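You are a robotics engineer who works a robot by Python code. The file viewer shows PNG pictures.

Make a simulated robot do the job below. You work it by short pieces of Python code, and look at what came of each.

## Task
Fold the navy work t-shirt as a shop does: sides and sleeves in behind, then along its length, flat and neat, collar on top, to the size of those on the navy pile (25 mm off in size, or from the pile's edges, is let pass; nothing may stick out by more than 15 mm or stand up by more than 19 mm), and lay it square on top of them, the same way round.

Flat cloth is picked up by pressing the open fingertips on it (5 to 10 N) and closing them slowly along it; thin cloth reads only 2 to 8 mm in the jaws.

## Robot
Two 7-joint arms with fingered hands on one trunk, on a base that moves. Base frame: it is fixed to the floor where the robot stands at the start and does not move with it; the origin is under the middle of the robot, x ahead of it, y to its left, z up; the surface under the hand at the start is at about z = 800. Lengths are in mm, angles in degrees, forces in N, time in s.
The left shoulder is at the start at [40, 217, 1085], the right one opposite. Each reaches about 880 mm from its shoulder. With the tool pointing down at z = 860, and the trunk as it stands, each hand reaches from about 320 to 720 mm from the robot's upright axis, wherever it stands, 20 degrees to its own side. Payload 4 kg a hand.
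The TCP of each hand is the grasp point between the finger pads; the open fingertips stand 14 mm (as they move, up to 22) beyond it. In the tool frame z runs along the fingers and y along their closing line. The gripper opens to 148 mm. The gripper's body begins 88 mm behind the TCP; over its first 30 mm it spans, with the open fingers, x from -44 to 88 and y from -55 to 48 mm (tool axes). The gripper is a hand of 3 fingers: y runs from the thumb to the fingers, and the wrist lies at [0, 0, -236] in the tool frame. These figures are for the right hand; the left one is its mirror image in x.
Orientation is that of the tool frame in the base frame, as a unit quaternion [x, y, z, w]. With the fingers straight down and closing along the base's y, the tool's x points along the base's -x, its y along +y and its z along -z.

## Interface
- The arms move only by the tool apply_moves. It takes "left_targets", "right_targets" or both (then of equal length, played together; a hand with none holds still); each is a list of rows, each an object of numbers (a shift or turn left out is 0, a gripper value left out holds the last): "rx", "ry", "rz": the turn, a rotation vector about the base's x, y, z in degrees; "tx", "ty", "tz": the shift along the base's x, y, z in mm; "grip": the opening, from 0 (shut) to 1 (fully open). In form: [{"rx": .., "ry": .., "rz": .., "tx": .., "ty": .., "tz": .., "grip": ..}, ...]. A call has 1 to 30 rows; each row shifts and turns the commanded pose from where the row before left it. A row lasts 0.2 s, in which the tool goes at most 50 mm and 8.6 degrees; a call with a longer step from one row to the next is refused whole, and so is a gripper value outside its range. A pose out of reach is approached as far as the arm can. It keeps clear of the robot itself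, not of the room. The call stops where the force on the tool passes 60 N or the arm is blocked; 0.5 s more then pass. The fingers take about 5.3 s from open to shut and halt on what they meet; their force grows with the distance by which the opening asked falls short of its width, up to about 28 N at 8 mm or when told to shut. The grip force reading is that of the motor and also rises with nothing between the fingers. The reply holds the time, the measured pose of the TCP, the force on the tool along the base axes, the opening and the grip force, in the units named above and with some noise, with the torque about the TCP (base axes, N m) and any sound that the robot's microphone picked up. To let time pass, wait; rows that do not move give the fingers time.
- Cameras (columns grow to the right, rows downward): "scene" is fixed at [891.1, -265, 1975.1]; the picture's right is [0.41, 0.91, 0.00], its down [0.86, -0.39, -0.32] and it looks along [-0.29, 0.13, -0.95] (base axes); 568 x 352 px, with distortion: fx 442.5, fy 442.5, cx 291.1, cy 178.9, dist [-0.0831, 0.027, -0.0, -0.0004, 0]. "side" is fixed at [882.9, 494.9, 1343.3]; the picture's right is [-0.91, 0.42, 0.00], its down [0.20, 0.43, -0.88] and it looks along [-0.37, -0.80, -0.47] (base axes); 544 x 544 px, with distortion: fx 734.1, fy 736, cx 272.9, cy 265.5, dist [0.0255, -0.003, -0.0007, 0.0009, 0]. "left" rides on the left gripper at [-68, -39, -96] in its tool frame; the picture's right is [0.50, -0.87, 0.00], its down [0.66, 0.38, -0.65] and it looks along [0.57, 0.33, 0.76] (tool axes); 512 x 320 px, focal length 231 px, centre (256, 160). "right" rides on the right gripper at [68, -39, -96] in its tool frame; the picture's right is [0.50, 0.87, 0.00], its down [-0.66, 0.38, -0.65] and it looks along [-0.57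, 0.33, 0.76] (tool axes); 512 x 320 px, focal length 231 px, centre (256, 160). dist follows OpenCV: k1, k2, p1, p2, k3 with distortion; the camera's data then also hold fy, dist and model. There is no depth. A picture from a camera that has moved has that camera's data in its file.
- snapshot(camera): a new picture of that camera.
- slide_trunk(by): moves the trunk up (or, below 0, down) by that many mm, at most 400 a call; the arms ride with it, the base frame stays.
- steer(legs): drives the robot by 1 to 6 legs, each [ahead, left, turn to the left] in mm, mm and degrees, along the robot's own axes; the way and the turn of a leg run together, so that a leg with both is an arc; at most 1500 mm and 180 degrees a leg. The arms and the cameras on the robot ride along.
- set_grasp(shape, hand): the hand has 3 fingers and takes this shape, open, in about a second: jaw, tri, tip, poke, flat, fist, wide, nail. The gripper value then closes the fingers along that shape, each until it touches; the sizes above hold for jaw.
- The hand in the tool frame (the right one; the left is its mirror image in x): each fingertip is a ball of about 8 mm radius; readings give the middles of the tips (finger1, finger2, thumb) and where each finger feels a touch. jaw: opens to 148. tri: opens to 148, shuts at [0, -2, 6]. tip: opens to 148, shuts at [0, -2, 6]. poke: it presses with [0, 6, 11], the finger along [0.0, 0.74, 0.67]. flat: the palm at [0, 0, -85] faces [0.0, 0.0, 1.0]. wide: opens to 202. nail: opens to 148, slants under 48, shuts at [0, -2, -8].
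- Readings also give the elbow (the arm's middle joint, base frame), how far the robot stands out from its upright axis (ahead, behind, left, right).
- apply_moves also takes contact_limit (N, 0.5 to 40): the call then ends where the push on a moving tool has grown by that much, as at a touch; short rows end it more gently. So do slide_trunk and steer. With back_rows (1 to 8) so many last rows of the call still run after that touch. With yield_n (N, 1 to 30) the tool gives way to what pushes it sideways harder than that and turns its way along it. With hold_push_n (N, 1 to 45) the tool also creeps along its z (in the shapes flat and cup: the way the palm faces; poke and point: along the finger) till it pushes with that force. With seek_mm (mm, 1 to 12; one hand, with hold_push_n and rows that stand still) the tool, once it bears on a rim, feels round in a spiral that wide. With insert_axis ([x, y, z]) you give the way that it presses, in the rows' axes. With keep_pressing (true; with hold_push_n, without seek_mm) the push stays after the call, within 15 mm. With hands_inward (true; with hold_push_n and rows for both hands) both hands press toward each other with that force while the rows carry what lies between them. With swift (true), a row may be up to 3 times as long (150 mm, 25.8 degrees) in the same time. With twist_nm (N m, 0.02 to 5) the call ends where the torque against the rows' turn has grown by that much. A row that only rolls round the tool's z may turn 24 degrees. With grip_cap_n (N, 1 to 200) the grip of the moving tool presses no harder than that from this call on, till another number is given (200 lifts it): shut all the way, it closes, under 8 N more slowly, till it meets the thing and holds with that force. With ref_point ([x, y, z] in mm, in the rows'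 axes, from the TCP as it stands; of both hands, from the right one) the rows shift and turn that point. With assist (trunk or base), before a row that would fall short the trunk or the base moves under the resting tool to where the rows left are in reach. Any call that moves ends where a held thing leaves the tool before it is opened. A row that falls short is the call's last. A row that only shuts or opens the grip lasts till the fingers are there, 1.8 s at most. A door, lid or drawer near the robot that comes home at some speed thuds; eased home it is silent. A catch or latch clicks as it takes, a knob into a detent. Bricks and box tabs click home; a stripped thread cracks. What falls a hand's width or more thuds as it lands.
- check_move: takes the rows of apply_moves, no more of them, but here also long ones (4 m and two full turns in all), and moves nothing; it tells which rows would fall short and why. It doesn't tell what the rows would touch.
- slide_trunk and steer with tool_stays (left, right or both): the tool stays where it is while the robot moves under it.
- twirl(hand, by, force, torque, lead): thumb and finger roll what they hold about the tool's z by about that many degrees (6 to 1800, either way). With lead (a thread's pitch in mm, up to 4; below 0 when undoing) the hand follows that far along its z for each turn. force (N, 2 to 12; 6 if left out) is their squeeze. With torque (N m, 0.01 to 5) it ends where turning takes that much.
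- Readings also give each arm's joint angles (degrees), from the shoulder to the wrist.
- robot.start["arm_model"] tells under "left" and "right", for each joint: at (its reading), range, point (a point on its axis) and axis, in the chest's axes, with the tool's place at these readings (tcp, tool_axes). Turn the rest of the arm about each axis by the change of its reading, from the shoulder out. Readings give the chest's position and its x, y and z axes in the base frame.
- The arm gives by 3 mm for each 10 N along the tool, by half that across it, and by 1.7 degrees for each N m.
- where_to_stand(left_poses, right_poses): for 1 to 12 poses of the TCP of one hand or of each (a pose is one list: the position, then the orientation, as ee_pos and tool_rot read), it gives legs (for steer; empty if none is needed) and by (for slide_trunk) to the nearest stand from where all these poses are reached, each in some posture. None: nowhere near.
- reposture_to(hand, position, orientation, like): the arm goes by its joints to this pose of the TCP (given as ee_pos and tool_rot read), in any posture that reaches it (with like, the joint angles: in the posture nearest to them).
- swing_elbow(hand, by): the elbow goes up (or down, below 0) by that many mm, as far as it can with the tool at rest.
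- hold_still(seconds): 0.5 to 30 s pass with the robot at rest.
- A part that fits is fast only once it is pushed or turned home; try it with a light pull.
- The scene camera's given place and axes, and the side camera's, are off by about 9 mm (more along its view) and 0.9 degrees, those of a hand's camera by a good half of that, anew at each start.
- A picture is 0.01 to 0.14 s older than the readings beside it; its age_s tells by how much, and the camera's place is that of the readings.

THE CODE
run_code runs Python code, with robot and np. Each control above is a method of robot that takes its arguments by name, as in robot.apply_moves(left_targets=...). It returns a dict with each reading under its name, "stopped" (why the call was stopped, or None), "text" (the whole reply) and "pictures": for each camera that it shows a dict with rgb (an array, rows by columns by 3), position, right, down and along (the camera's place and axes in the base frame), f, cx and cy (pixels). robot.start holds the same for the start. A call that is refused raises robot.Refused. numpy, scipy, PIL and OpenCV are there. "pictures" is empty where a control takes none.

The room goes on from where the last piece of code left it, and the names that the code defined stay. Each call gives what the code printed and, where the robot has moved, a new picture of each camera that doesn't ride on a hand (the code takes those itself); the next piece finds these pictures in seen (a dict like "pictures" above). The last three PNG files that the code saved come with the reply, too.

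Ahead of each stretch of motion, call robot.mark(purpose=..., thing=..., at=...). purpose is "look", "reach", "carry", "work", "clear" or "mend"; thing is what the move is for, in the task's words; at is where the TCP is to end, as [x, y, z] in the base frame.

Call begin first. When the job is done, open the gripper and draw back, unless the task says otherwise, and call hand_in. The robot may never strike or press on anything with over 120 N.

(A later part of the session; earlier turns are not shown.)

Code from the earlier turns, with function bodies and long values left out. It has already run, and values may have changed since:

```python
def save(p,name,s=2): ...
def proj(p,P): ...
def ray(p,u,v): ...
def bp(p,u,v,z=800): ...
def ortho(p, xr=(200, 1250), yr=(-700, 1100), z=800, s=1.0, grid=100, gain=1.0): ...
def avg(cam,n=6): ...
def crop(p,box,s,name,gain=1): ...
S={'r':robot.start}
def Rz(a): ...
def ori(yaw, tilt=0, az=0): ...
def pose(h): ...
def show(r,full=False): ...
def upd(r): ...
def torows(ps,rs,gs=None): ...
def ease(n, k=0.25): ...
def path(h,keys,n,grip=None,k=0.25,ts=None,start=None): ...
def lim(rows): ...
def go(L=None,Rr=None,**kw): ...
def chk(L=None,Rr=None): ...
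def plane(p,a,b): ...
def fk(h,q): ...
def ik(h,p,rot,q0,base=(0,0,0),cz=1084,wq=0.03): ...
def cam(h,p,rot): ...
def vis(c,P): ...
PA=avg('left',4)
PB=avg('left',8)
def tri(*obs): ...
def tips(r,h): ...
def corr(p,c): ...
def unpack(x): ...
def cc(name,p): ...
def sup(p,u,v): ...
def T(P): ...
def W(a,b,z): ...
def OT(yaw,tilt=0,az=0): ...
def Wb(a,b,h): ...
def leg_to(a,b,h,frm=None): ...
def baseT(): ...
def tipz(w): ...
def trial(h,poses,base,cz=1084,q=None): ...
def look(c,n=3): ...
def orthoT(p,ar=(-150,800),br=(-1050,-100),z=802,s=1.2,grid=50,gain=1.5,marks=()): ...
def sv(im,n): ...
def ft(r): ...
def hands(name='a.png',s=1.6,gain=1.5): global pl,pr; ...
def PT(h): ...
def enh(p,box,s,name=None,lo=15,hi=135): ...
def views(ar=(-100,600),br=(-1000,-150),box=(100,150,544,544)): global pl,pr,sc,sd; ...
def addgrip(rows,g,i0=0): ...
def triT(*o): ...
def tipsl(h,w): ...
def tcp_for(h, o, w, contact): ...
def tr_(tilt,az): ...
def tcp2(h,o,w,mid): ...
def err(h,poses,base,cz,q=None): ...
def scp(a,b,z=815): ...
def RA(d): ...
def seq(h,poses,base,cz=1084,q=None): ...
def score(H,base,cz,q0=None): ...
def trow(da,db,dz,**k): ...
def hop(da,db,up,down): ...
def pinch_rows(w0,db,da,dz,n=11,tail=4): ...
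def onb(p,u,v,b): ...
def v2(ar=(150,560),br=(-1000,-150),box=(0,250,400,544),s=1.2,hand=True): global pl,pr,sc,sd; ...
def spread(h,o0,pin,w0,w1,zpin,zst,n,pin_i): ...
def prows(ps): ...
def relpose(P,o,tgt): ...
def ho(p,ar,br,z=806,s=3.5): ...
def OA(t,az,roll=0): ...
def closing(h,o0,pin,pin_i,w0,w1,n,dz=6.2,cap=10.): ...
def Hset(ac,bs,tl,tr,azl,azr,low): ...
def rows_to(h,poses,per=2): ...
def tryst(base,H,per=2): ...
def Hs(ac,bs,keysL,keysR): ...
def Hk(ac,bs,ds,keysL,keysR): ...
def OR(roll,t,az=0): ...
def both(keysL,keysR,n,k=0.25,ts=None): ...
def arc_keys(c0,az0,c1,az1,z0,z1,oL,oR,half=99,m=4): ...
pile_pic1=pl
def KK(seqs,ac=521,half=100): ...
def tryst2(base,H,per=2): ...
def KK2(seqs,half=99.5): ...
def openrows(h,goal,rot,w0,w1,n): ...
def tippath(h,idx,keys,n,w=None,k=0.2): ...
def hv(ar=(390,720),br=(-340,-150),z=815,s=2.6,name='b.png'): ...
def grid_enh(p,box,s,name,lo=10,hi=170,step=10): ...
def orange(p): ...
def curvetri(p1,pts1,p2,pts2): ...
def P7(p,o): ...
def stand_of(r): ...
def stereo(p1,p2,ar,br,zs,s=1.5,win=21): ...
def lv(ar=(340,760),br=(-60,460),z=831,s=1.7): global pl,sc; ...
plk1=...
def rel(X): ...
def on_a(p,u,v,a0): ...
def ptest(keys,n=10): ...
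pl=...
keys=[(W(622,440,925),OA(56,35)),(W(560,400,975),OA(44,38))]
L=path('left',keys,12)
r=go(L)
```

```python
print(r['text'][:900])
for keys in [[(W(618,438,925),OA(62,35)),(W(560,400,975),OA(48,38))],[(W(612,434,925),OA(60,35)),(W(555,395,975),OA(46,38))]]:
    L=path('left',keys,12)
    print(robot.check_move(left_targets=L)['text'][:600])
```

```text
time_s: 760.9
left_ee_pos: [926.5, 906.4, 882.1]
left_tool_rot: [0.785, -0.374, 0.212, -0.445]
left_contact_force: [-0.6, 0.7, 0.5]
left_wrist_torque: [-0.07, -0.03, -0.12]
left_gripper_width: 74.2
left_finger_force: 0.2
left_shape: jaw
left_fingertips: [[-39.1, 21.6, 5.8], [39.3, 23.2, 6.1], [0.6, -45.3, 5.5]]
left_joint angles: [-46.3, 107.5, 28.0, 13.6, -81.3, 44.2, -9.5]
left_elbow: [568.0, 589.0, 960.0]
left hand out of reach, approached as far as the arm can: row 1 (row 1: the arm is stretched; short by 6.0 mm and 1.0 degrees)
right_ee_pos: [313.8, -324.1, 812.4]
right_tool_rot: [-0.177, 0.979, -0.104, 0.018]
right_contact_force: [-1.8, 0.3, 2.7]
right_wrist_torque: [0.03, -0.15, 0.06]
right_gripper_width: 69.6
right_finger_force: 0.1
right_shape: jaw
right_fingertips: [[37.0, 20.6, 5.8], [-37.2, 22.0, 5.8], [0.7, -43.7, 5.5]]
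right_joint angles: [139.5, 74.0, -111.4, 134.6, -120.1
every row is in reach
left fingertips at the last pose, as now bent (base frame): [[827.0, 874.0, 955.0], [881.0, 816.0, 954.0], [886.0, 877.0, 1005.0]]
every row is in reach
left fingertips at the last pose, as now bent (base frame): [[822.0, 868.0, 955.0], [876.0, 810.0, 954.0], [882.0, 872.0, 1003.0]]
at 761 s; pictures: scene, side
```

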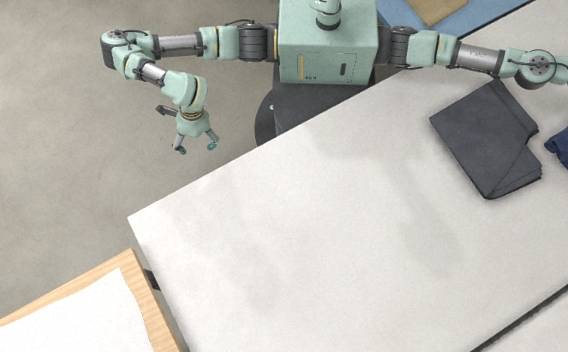

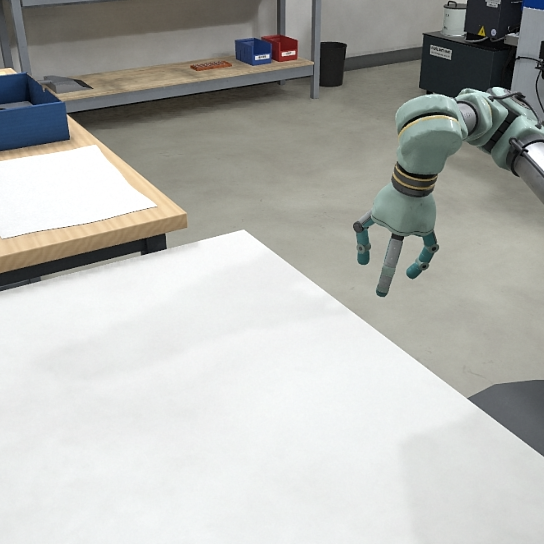

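```python
keys=[(W(618,438,925),OA(62,35)),(W(555,395,975),OA(46,38))]
L=path('left',keys,12)
for i,row in enumerate(L): row['grip']=min(1.0,(75+max(0,i-2)*8.2)/148)
c=robot.check_move(left_targets=L)['text'];print(c[:100])
if c.startswith('every'):
    robot.mark(purpose="reach",thing="navy work t-shirt: over it, to pat the fold flat",at=list(W(555,395,975)))
    r=go(L)
    lv(ar=(340,760),br=(100,660),z=845,s=1.6)
    pA=pl
```

```text
every row is in reach
left fingertips at the last pose, as now bent (base frame): [[822.0, 868.0, 95
t 764.1 stopped None
  left [857.0, 848.1, 974.5] zyx [133.5  -0.  -46. ] F [0.9, -0.1, 0.0] w 147.8 gf 0.1 elb [498.0, 607.0, 1051.0]
  right [313.9, -324.2, 812.3] zyx [ 20.5   0.1 -12.1] F [-1.7, 0.4, 3.3] w 69.6 gf 0.0 elb [55.0, -408.0, 984.0]
  base [185.6, 149.7, -26.5] chest [188.3, 152.2, 893.4] out [380.0, 280.0, 990.0, 630.0]
at 764 s; pictures: scene, side, b.png, a.png, c.png
```

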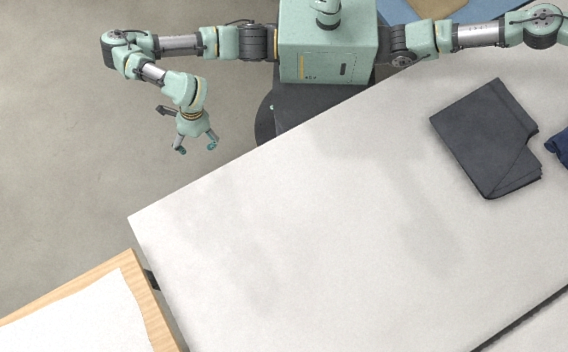

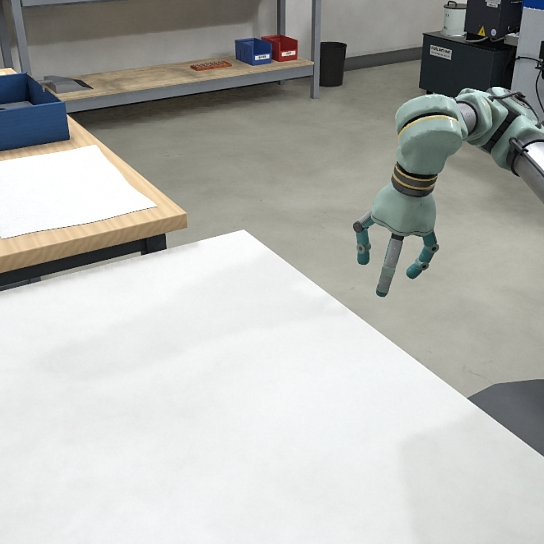

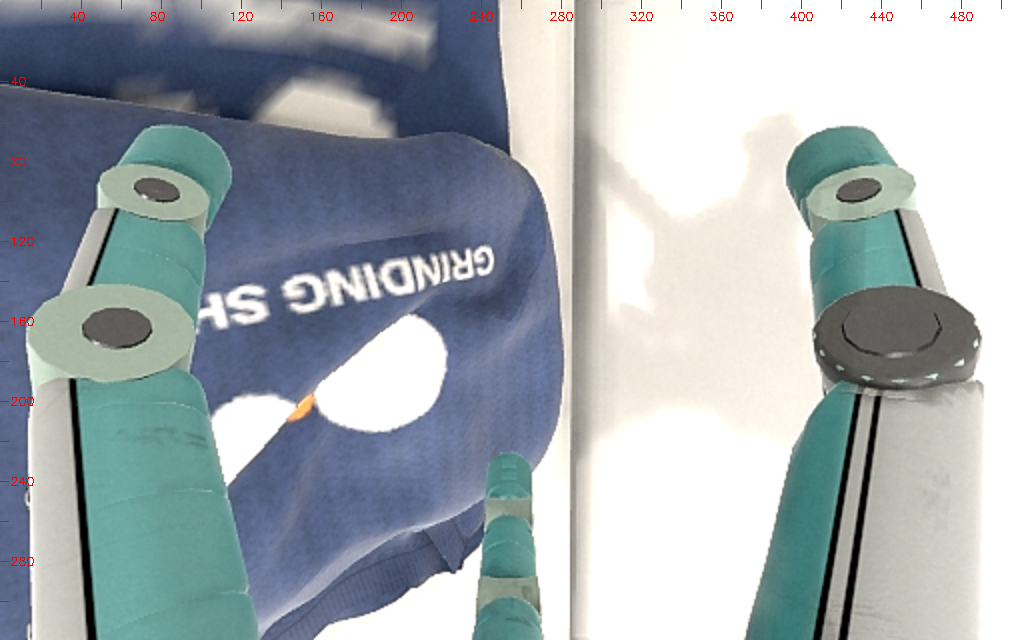

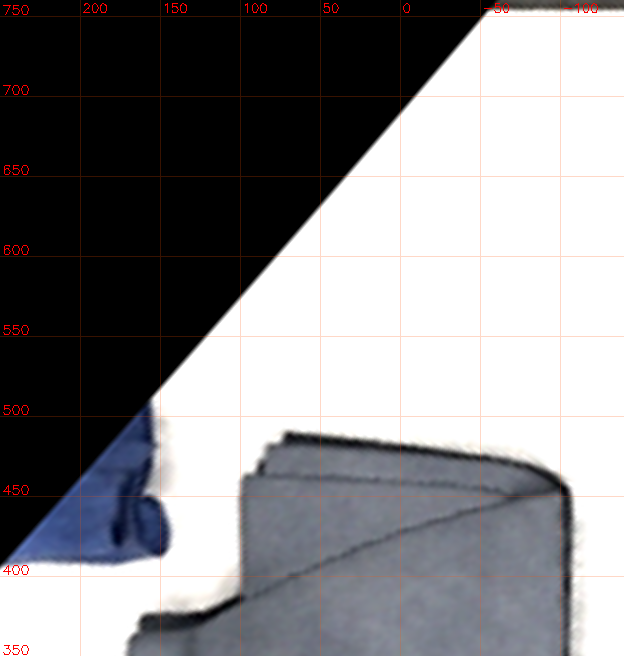

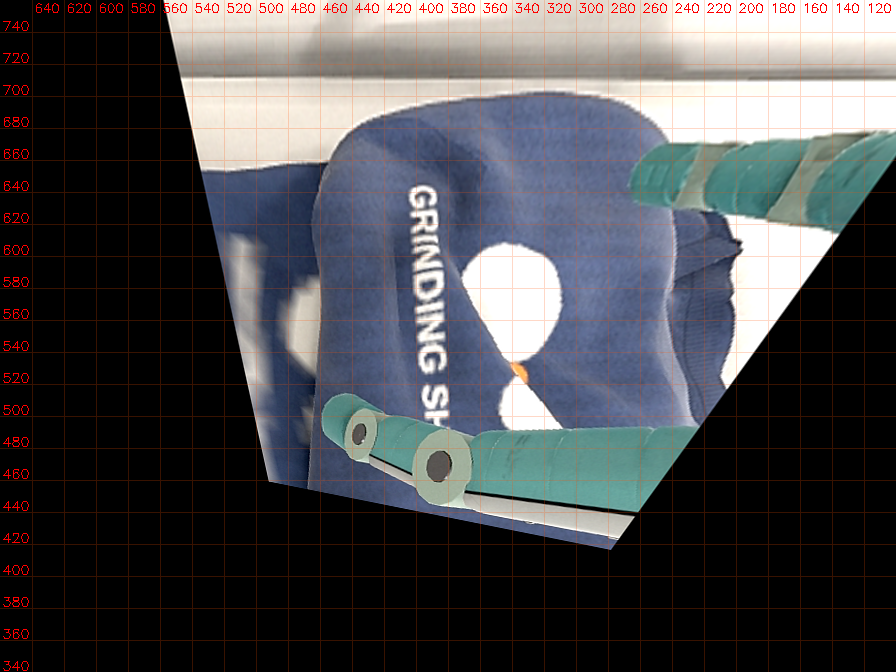

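```python
keys=[(W(612,470,945),OA(68,36))]
L=path('left',keys,9)
c=robot.check_move(left_targets=L)['text'];print(c[:300])
if c.startswith('every'):
    robot.mark(purpose="reach",thing="navy work t-shirt: ridge at the far end of the fold",at=list(W(612,470,945)))
    r=go(L)
    lv(ar=(340,760),br=(100,660),z=845,s=1.6)
    pB=pl
    print(T(pA['position']),T(pB['position']))
```

```text
every row is in reach
left fingertips at the last pose, as now bent (base frame): [[852.0, 974.0, 905.0], [946.0, 868.0, 905.0], [933.0, 952.0, 1019.0]]
t 766.5 stopped None
  left [907.0, 928.4, 945.1] zyx [ 1.319e+02  1.000e-01 -6.790e+01] F [-0.8, 0.5, 0.3] w 147.8 gf 0.1 elb [520.0, 621.0, 983.0]
  right [313.8, -324.2, 812.3] zyx [ 20.5   0.1 -12.1] F [-2.0, 0.1, 3.4] w 69.6 gf 0.1 elb [54.0, -408.0, 984.0]
  base [185.6, 149.7, -26.5] chest [188.4, 152.3, 893.4] out [380.0, 280.0, 1060.0, 630.0]
[ 480.81739532  426.15489503 1068.90989706] [ 513.054535    484.49720591 1017.59833859]
at 766 s; pictures: scene, side, b.png, a.png, c.png
```

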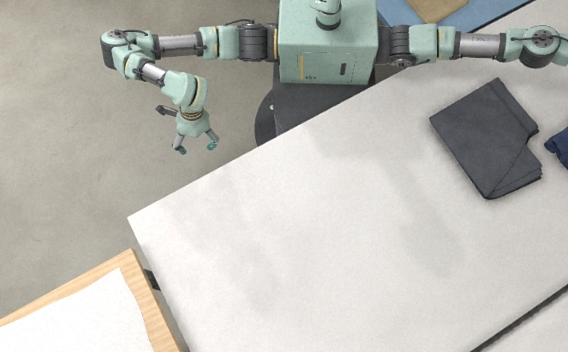

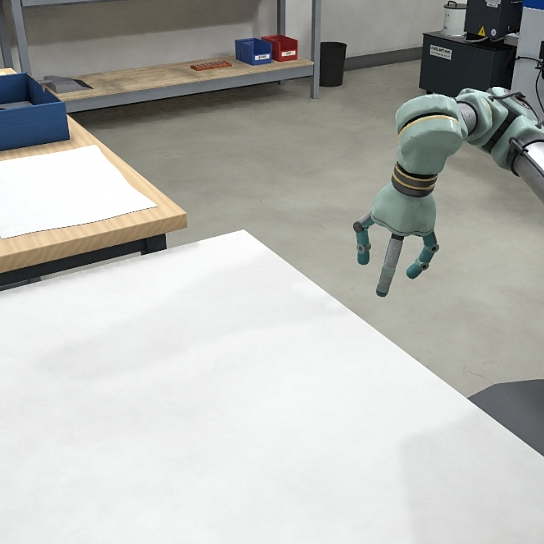

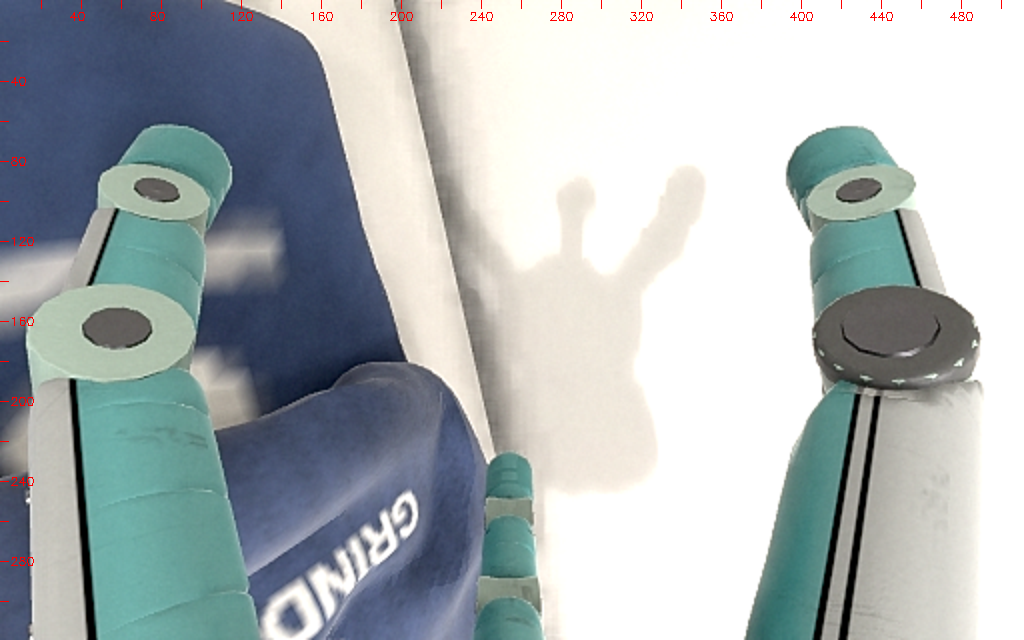

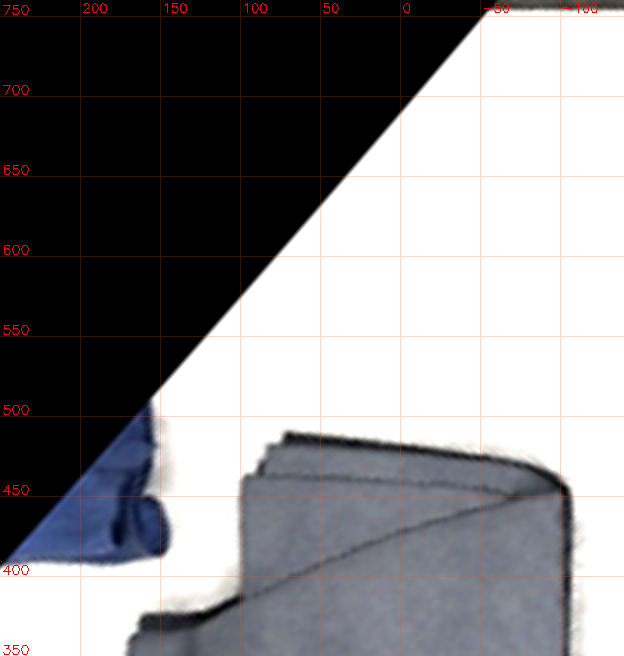

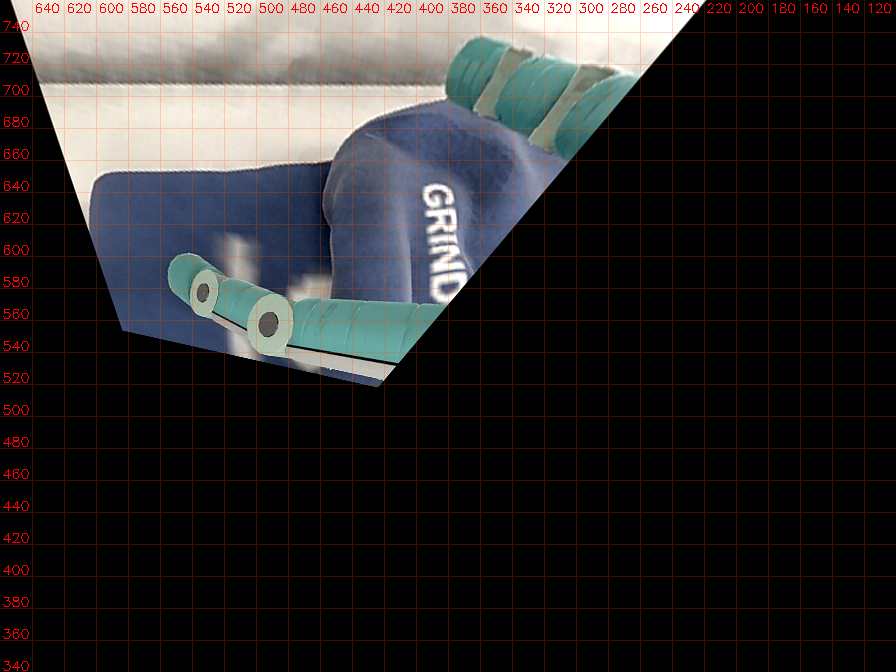

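```python
zs=np.arange(830,900,2.)
Z,C=stereo(pA,pB,(560,720),(320,500),zs,s=2,win=31)
np.set_printoptions(linewidth=200)
print('b',[500-j*15 for j in range(12)])
for i in range(0,320,20):
    print(720-i/2,[ (int(Z[i,j]) if C[i,j]>0.8 else 0) for j in range(0,360,30)])
A=ho(pA,(540,730),(300,520),z=862,s=2.4);B=ho(pB,(540,730),(300,520),z=862,s=2.4)
sv(np.hstack([A,B]),'c.png')
```

```text
b [500, 485, 470, 455, 440, 425, 410, 395, 380, 365, 350, 335]
720.0 [846, 854, 856, 858, 858, 860, 856, 858, 0, 860, 0, 0]
710.0 [870, 856, 862, 864, 866, 864, 830, 830, 830, 864, 860, 868]
700.0 [878, 866, 870, 872, 874, 838, 836, 838, 872, 870, 876, 0]
690.0 [884, 0, 876, 882, 882, 848, 846, 850, 880, 876, 882, 0]
680.0 [890, 866, 832, 866, 852, 854, 856, 856, 886, 890, 0, 890]
670.0 [830, 832, 836, 850, 856, 862, 866, 894, 894, 898, 898, 896]
660.0 [836, 842, 844, 852, 856, 874, 876, 870, 864, 0, 0, 0]
650.0 [852, 852, 852, 854, 894, 884, 884, 876, 872, 868, 0, 0]
640.0 [860, 866, 864, 856, 0, 896, 868, 862, 880, 874, 0, 0]
630.0 [874, 876, 878, 858, 0, 0, 866, 868, 886, 876, 0, 0]
620.0 [888, 888, 892, 0, 0, 0, 866, 868, 866, 878, 0, 0]
610.0 [896, 898, 898, 0, 886, 0, 868, 870, 868, 0, 0, 0]
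600.0 [866, 0, 0, 876, 0, 0, 870, 870, 862, 0, 0, 0]
590.0 [870, 834, 832, 872, 0, 0, 872, 872, 0, 0, 0, 0]
580.0 [0, 0, 850, 862, 0, 0, 872, 874, 0, 0, 0, 0]
570.0 [0, 0, 0, 0, 0, 0, 872, 0, 0, 0, 0, 0]
at 766 s; pictures: c.png
```

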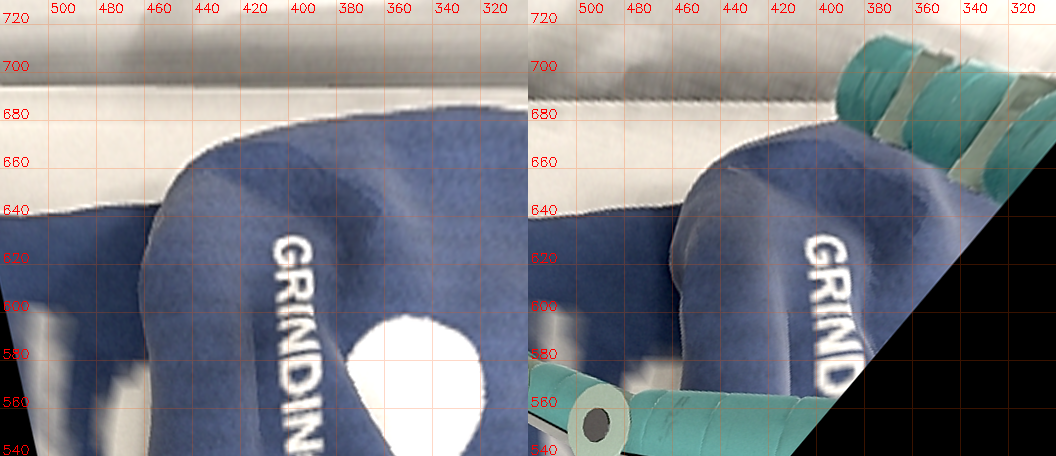

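```python
pB2=look('left',8)
grid_enh(pB2,(100,160,260,320),6,'a.png',hi=120,step=10)
grid_enh(pA,(170,50,300,180),7,'b.png',hi=120,step=10)
```

```text
at 766 s; pictures: a.png, b.png
```

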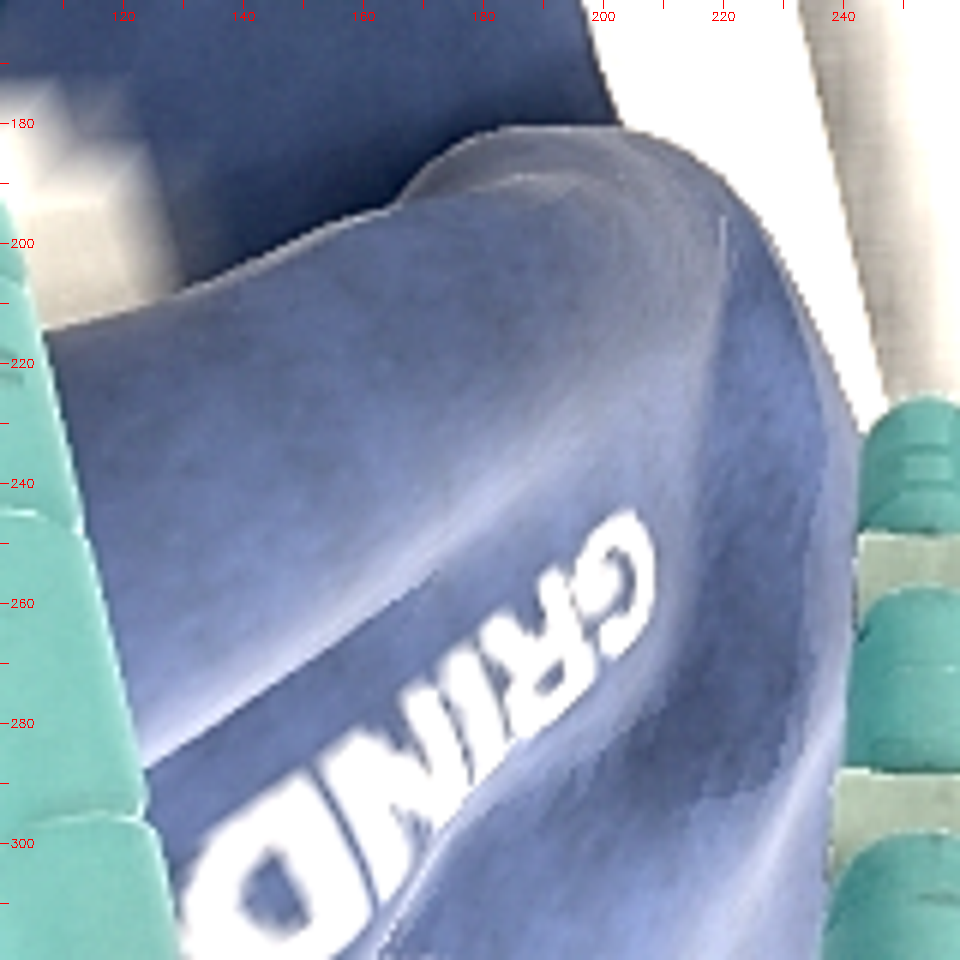

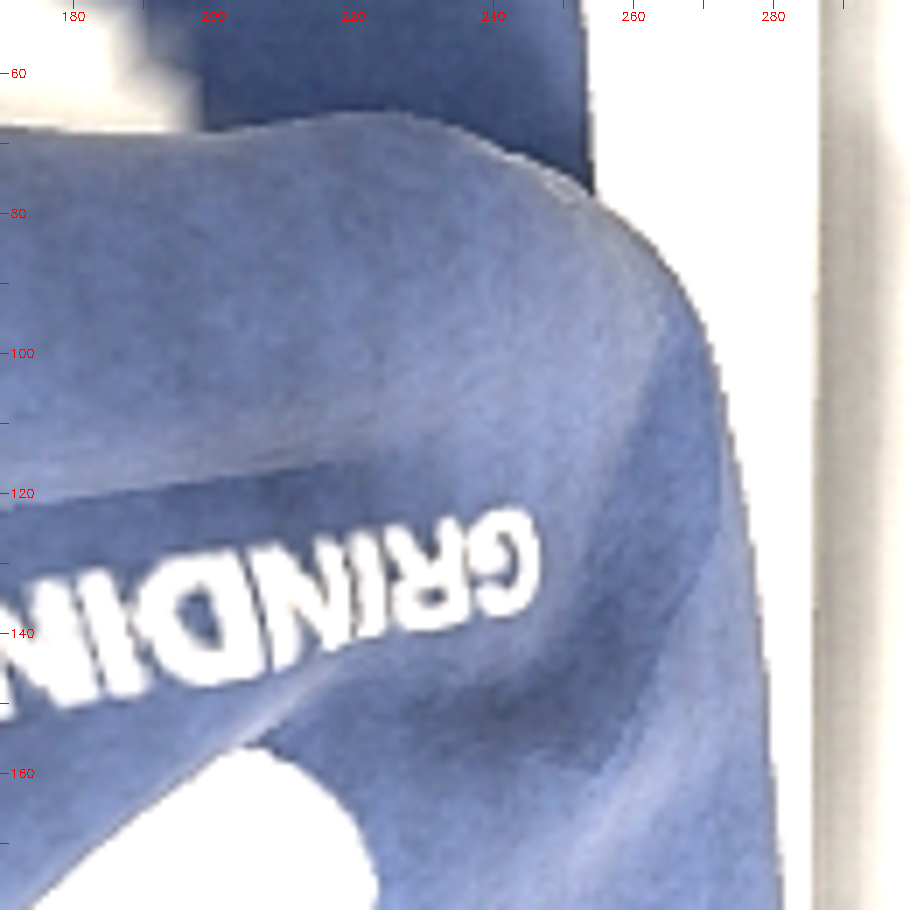

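```python
pics={}
for k,v in list(globals().items()):
    if isinstance(v,dict) and 'rgb' in v and 'position' in v:
        P=T(v['position']);al=np.array(v['along']);d=T(np.array(v['position'])+100*al)-P
        if v['rgb'].shape[0]==320: pics[k]=v;print(k,P.round(0),d.round(0))
import os;print(os.listdir('.'))
```

```text
PA [ 214.    6. 1277.] [-63.  18. -76.]
PB [ 271.  144. 1351.] [ 19.  55. -82.]
PBr [ -69. -640. 1217.] [ 59.  27. -76.]
pl [ 513.  484. 1018.] [ 80. -10. -58.]
pr [-254. -760.  900.] [ 51.  27. -81.]
pl_prev [  64. -458.  971.] [ -1. -49. -87.]
pr_prev [ 286. -599.  945.] [ -2.  63. -77.]
pA [ 481.  426. 1069.] [ 60. -24. -76.]
pB [ 513.  484. 1018.] [ 80. -10. -58.]
pB2 [ 513.  484. 1018.] [ 80. -10. -58.]
pile_pic1 [ 357.  143. 1215.] [ 53.  -6. -85.]
pl_a [ 4.00e+02 -1.00e+00  1.08e+03] [ 32. -55. -77.]
pl_press [620.  17. 933.] [ 20. -55. -81.]
plk1 [ 403.  502. 1081.] [ 55. -30. -78.]
plk2 [ 362.  459. 1048.] [ 63. -20. -75.]
plk3 [ 362.  459. 1049.] [ 63. -19. -76.]
plk4 [ 407.  477. 1044.] [ 67. -17. -72.]
plk5 [479. 328. 984.] [ 60.  23. -77.]
plk6 [479. 298. 979.] [ 60.  23. -77.]
plk7 [ 527.  453. 1074.] [ 28.  14. -95.]
['o3.png', 'now.json', '.link', '.new', 'a.png', '.mark', 'c.png', 'scene.png', '.shown', 'o1.png', 'd.png', 'printed.txt', 'left.png', 'o2.png', 'pics', 'b.png', 'right.png']
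at 766 s; pictures: none, as the robot has not moved
```

```python
from PIL import Image
im=np.vstack([np.hstack([PA['rgb'],PB['rgb']]),np.hstack([pile_pic1['rgb'],plk1['rgb']])]).astype(np.uint8)
Image.fromarray(im).resize((1536,960)).save('a.png')
sv(np.array(orthoT(PB,(-700,900),(-100,1700),z=800,s=0.6,grid=100,gain=1)),'b.png')
sv(np.array(orthoT(PA,(-1200,500),(-300,1500),z=800,s=0.6,grid=100,gain=1)),'c.png')
```

```text
at 766 s; pictures: a.png, b.png, c.png
```

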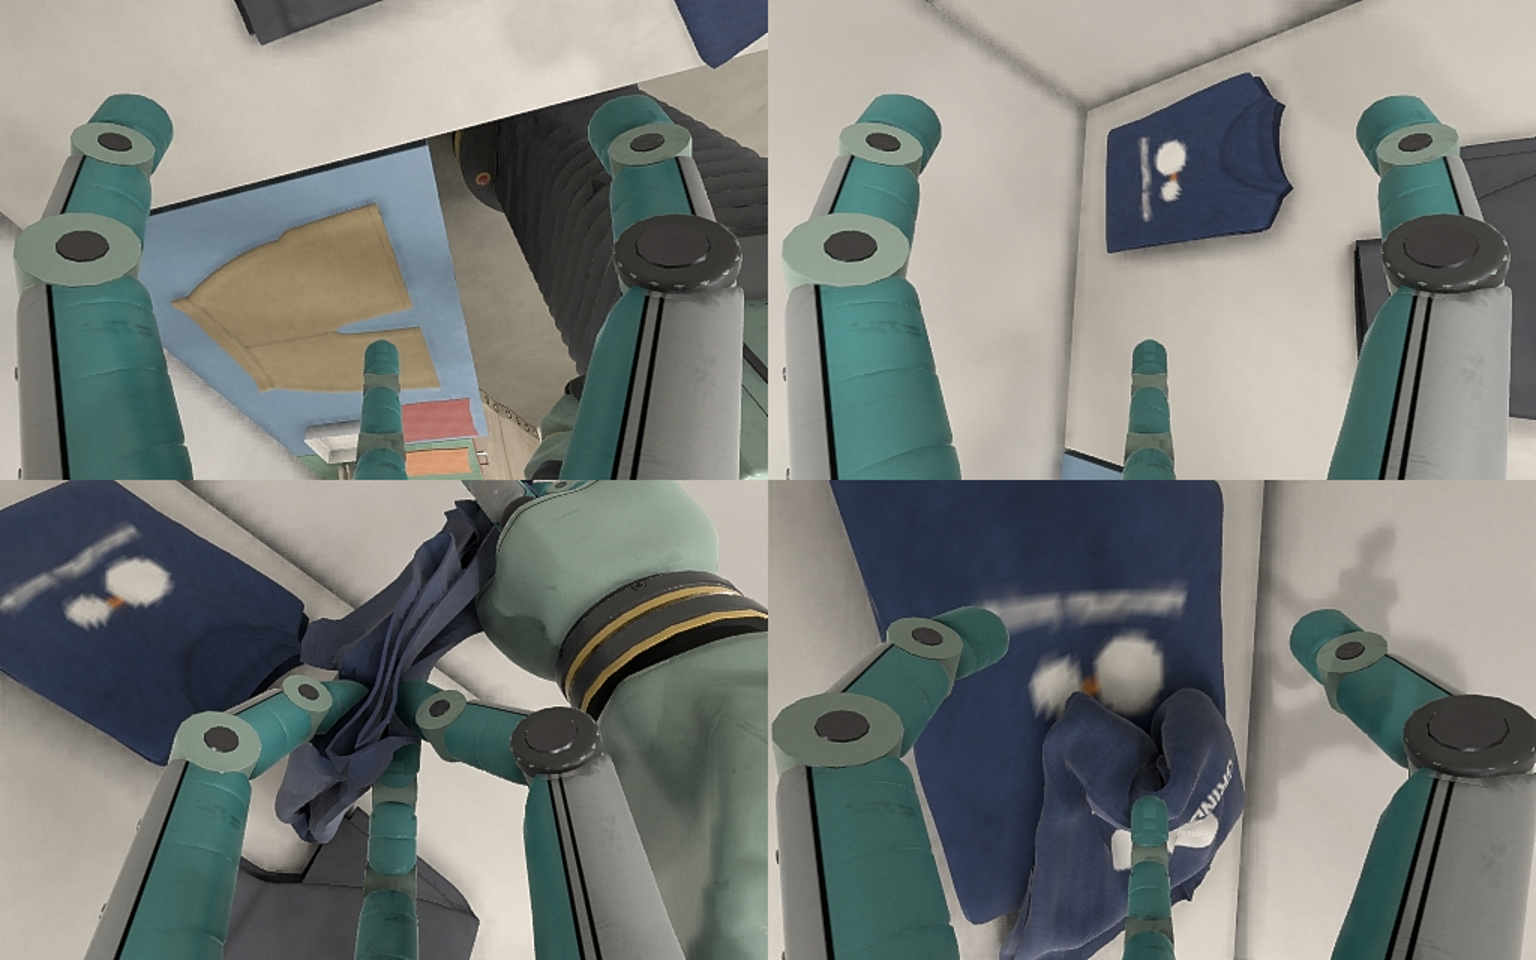

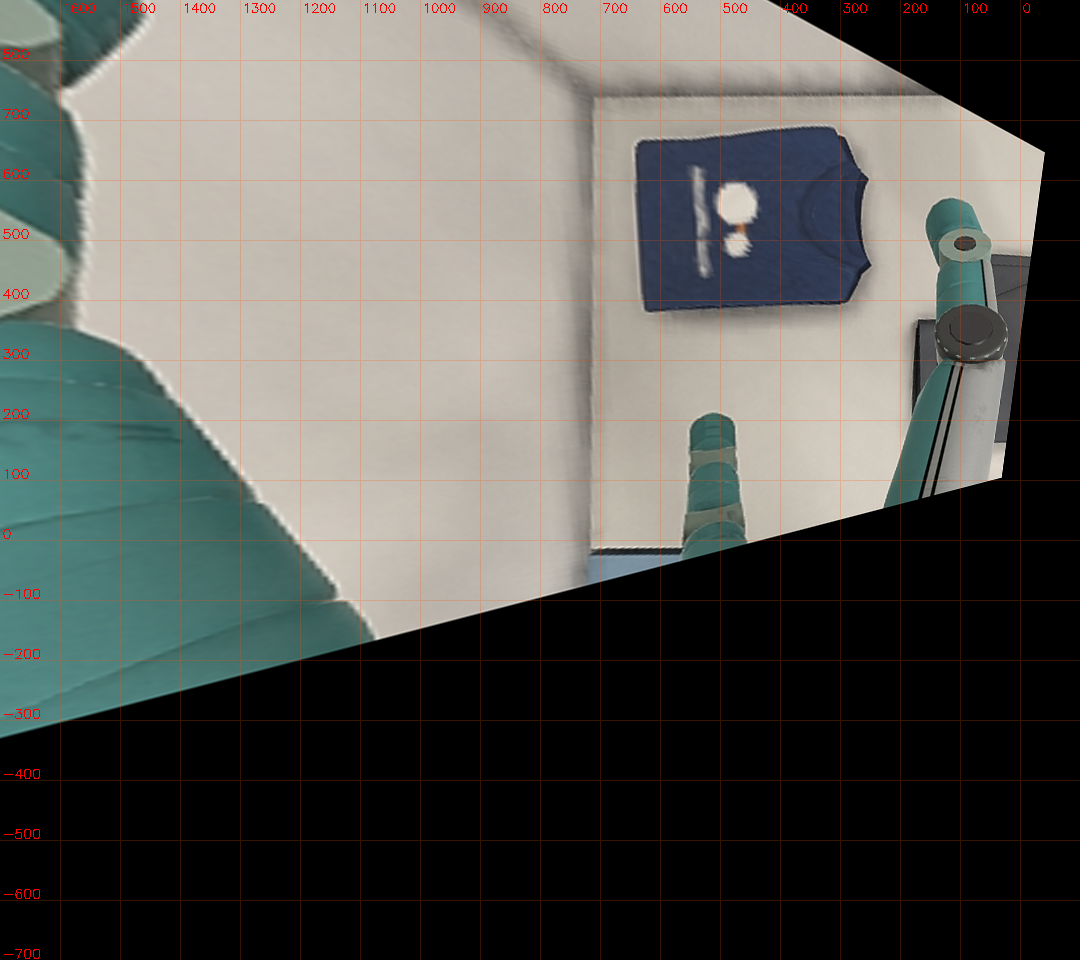

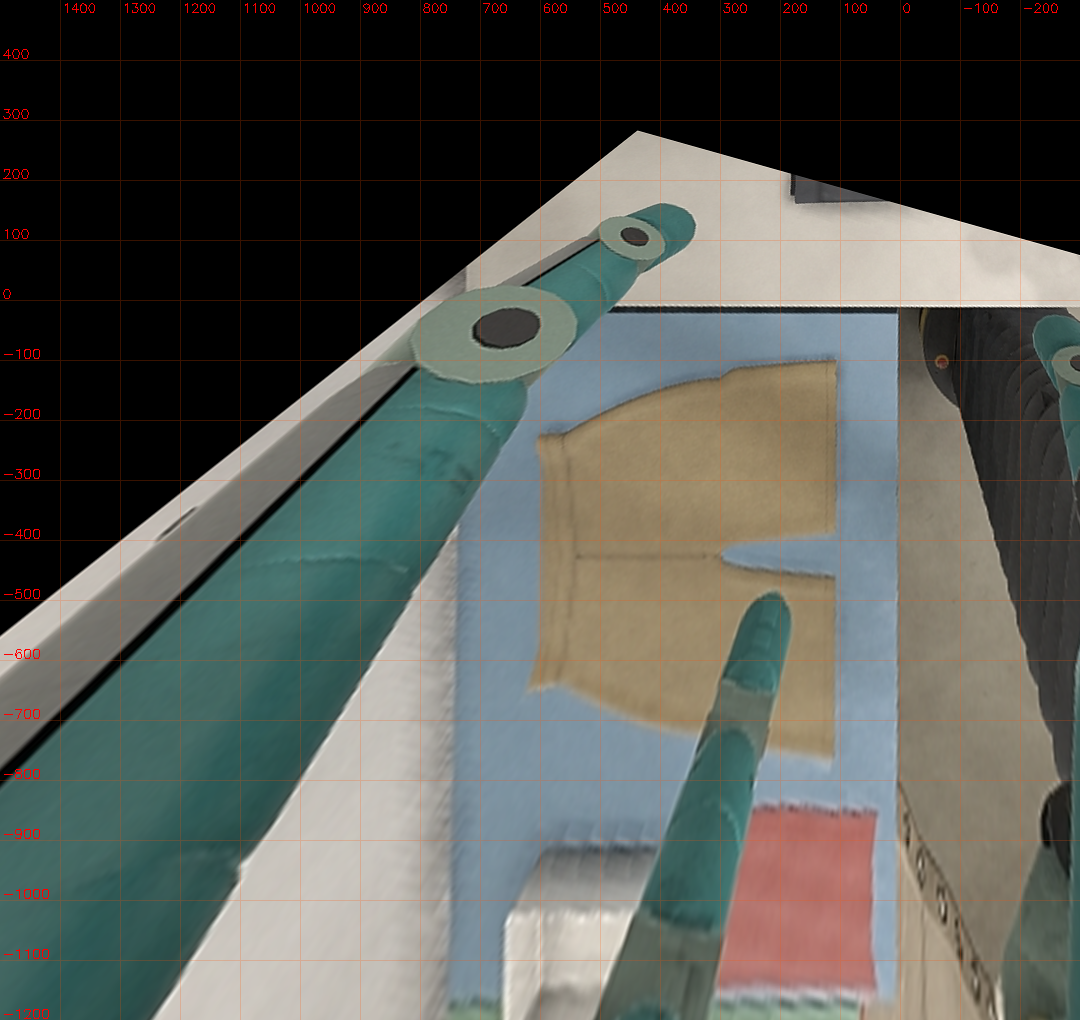

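```python
up39=np.array([0,0,39.])
for t in [48,50,52,54]:
    ps=[(p+up39,o,g) for p,o,g in closing('left',OA(t,34),(578,433),1,75,16,12)]
    p0,o0,_=ps[0];p1,o1,_=ps[-1]
    pre=p0+(W(0,-9,45)-W(0,0,0))
    print(t,T(p0).round(),T(p1).round(),[T(p0+o0.apply(x)).round() for x in tipsl('left',75)],ptest([(pre,o0),(p0,o0),(p1,o1)],12))
for k in [[(W(575,440,900),OA(58,34)),(W(612,450,915),OA(68,34)),(W(612,455,872),OA(68,34)),(W(595,510,872),OA(70,38)),(W(558,560,872),OA(70,44))]]:
    print(ptest(k,20))
```

```text
48 [564. 473. 873.] [570. 446. 862.] [array([534., 498., 849.]), array([578., 433., 855.]), array([592., 494., 902.])] left hand would fall short: row 7 (row 7: the arm is stretched; short by 7.0 mm and 3.0 degrees; another posture of the arm reaches the last pose; with assist the robot l
50 [563. 473. 873.] [570. 446. 862.] [array([534., 498., 849.]), array([578., 433., 855.]), array([590., 494., 904.])] every row is in reach
52 [563. 472. 873.] [570. 446. 862.] [array([534., 498., 849.]), array([578., 433., 855.]), array([589., 493., 906.])] every row is in reach
54 [562. 472. 874.] [569. 446. 862.] [array([534., 498., 849.]), array([578., 433., 855.]), array([587., 492., 907.])] every row is in reach
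every row is in reach
at 766 s; pictures: scene, side
```

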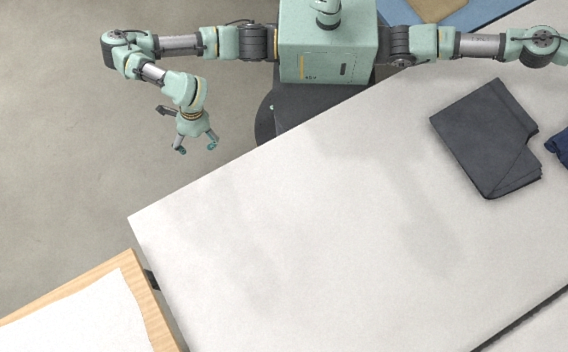

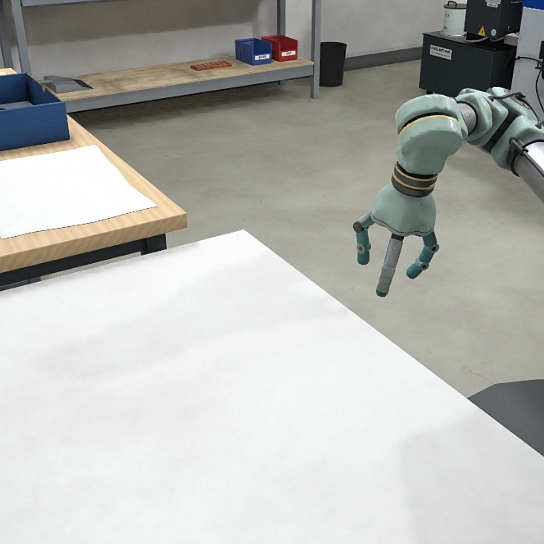

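```python
ps=[(p+up39,o,g) for p,o,g in closing('left',OA(52,34),(578,433),1,75,16,12)]
p0,o0,_=ps[0]
pre=p0+(W(0,-9,42)-W(0,0,0))
robot.mark(purpose="reach",thing="navy work t-shirt: the fold, 100 mm in from its far end",at=list(p0))
L=path('left',[(pre,o0)],13)
for i,row in enumerate(L): row['grip']=max(75,148-(i+1)*5.7)/148
r=go(L)
L=path('left',[(p0+np.array([0,0,-3.]),o0)],8)
r=go(L,contact_limit=7)
print(PT('left'),[T(t).round() for t in tips(S['r'],'left')],r.get('left_touch'))
lv(ar=(440,740),br=(240,600),z=850,s=2.2)
```

```text
t 769.7 stopped None
  left [857.6, 916.7, 915.6] zyx [129.5   4.5 -52.1] F [0.6, 0.7, 0.5] w 69.0 gf 0.1 elb [498.0, 633.0, 990.0]
  right [313.8, -324.1, 812.4] zyx [ 20.5   0.1 -12.1] F [-1.7, -0.2, 3.4] w 69.6 gf 0.0 elb [55.0, -408.0, 984.0]
  base [185.6, 149.7, -26.5] chest [188.2, 152.4, 893.4] out [380.0, 280.0, 1020.0, 630.0]
t 772.3 stopped None
  left [857.2, 924.3, 872.2] zyx [129.5   4.6 -52.2] F [-0.4, -0.8, 2.3] w 74.6 gf 0.2 elb [491.0, 645.0, 956.0]
  right [313.6, -324.4, 812.3] zyx [ 20.5   0.1 -12.1] F [-1.9, 0.3, 3.5] w 69.6 gf 0.0 elb [55.0, -407.0, 983.0]
  base [185.6, 149.7, -26.5] chest [187.9, 152.0, 892.0] out [380.0, 280.0, 1030.0, 630.0]
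[562.49981348 470.90276906 872.2       ] [array([534., 497., 848.]), array([579., 431., 854.]), array([588., 491., 904.])] [[-38.1, 25.6, 14.6], None, None]
at 772 s; pictures: scene, side, b.png, a.png, c.png
```

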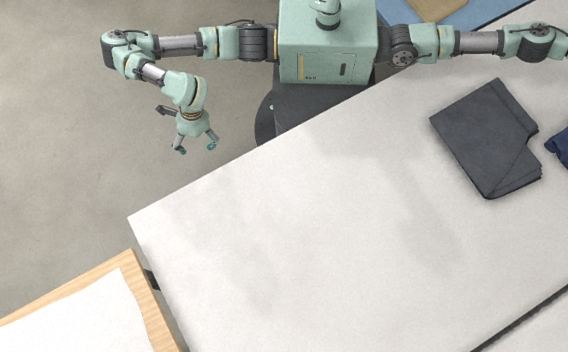

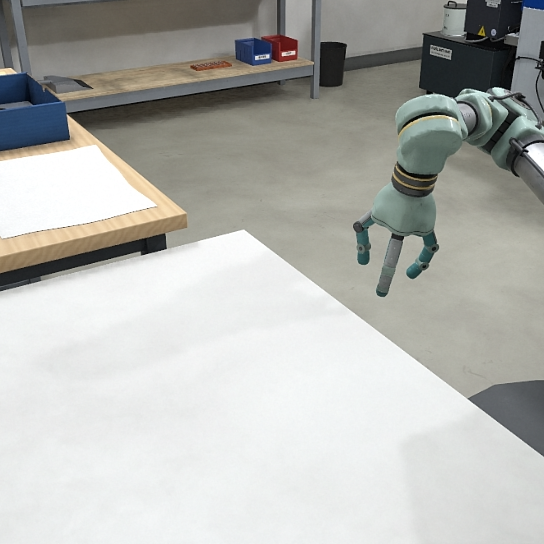

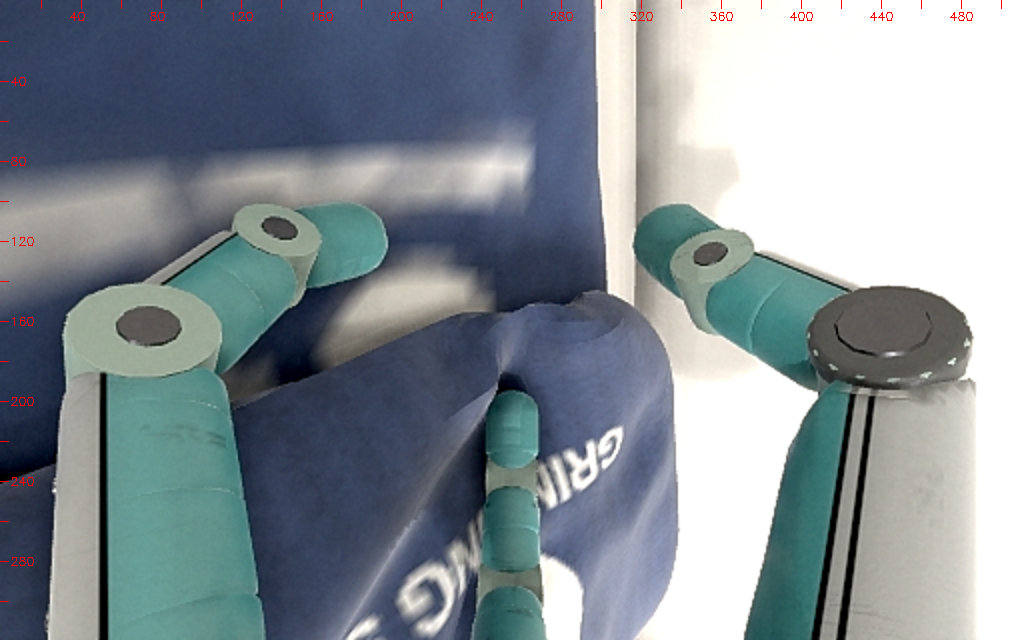

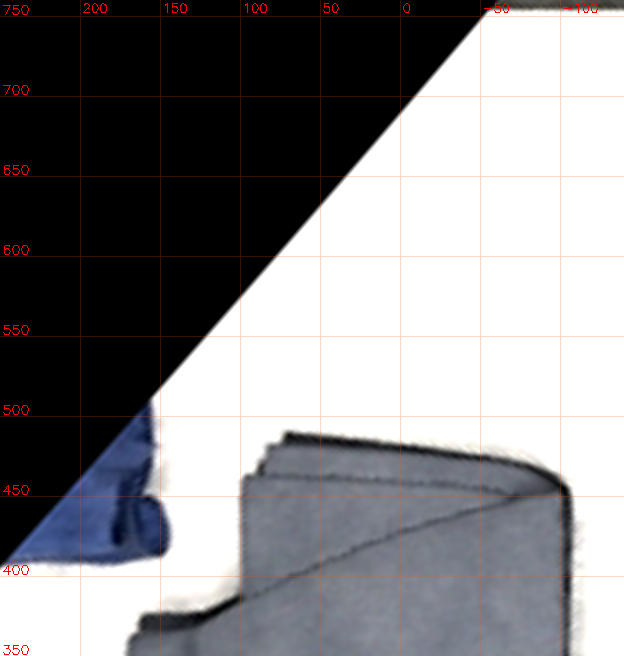

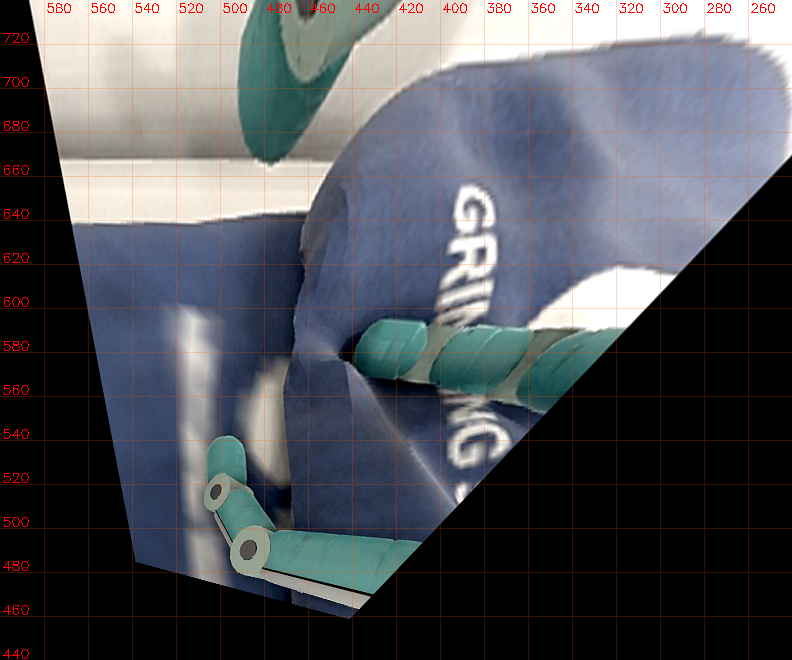

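```python
robot.mark(purpose="work",thing="navy work t-shirt: pinch the fold",at=list(ps[-1][0]))
L=prows(ps)+[dict(grip=0.05),dict(grip=0.0),dict(grip=0.0)]
r=go(L,hold_push_n=8)
print(PT('left'),[T(t).round() for t in tips(S['r'],'left')],r.get('left_touch'))
lv(ar=(440,740),br=(240,600),z=850,s=2.2)
```

```text
t 777.0 stopped None
  left [878.0, 906.6, 852.0] zyx [129.5   9.7 -52.2] F [-3.6, -0.6, 6.3] w 19.8 gf 27.9 elb [498.0, 644.0, 941.0]
  right [313.1, -325.1, 811.9] zyx [ 20.5  -0.  -12. ] F [-1.7, 0.2, 3.0] w 69.6 gf 0.0 elb [55.0, -408.0, 983.0]
  base [185.7, 149.7, -26.5] chest [187.1, 151.4, 892.0] out [380.0, 280.0, 1000.0, 630.0]
[581.4827149 451.2665919 852.       ] [array([578., 458., 850.]), array([585., 445., 852.]), array([587., 456., 860.])] [[-24.5, 17.6, -5.1], None, None]
at 777 s; pictures: scene, side, b.png, a.png, c.png
```

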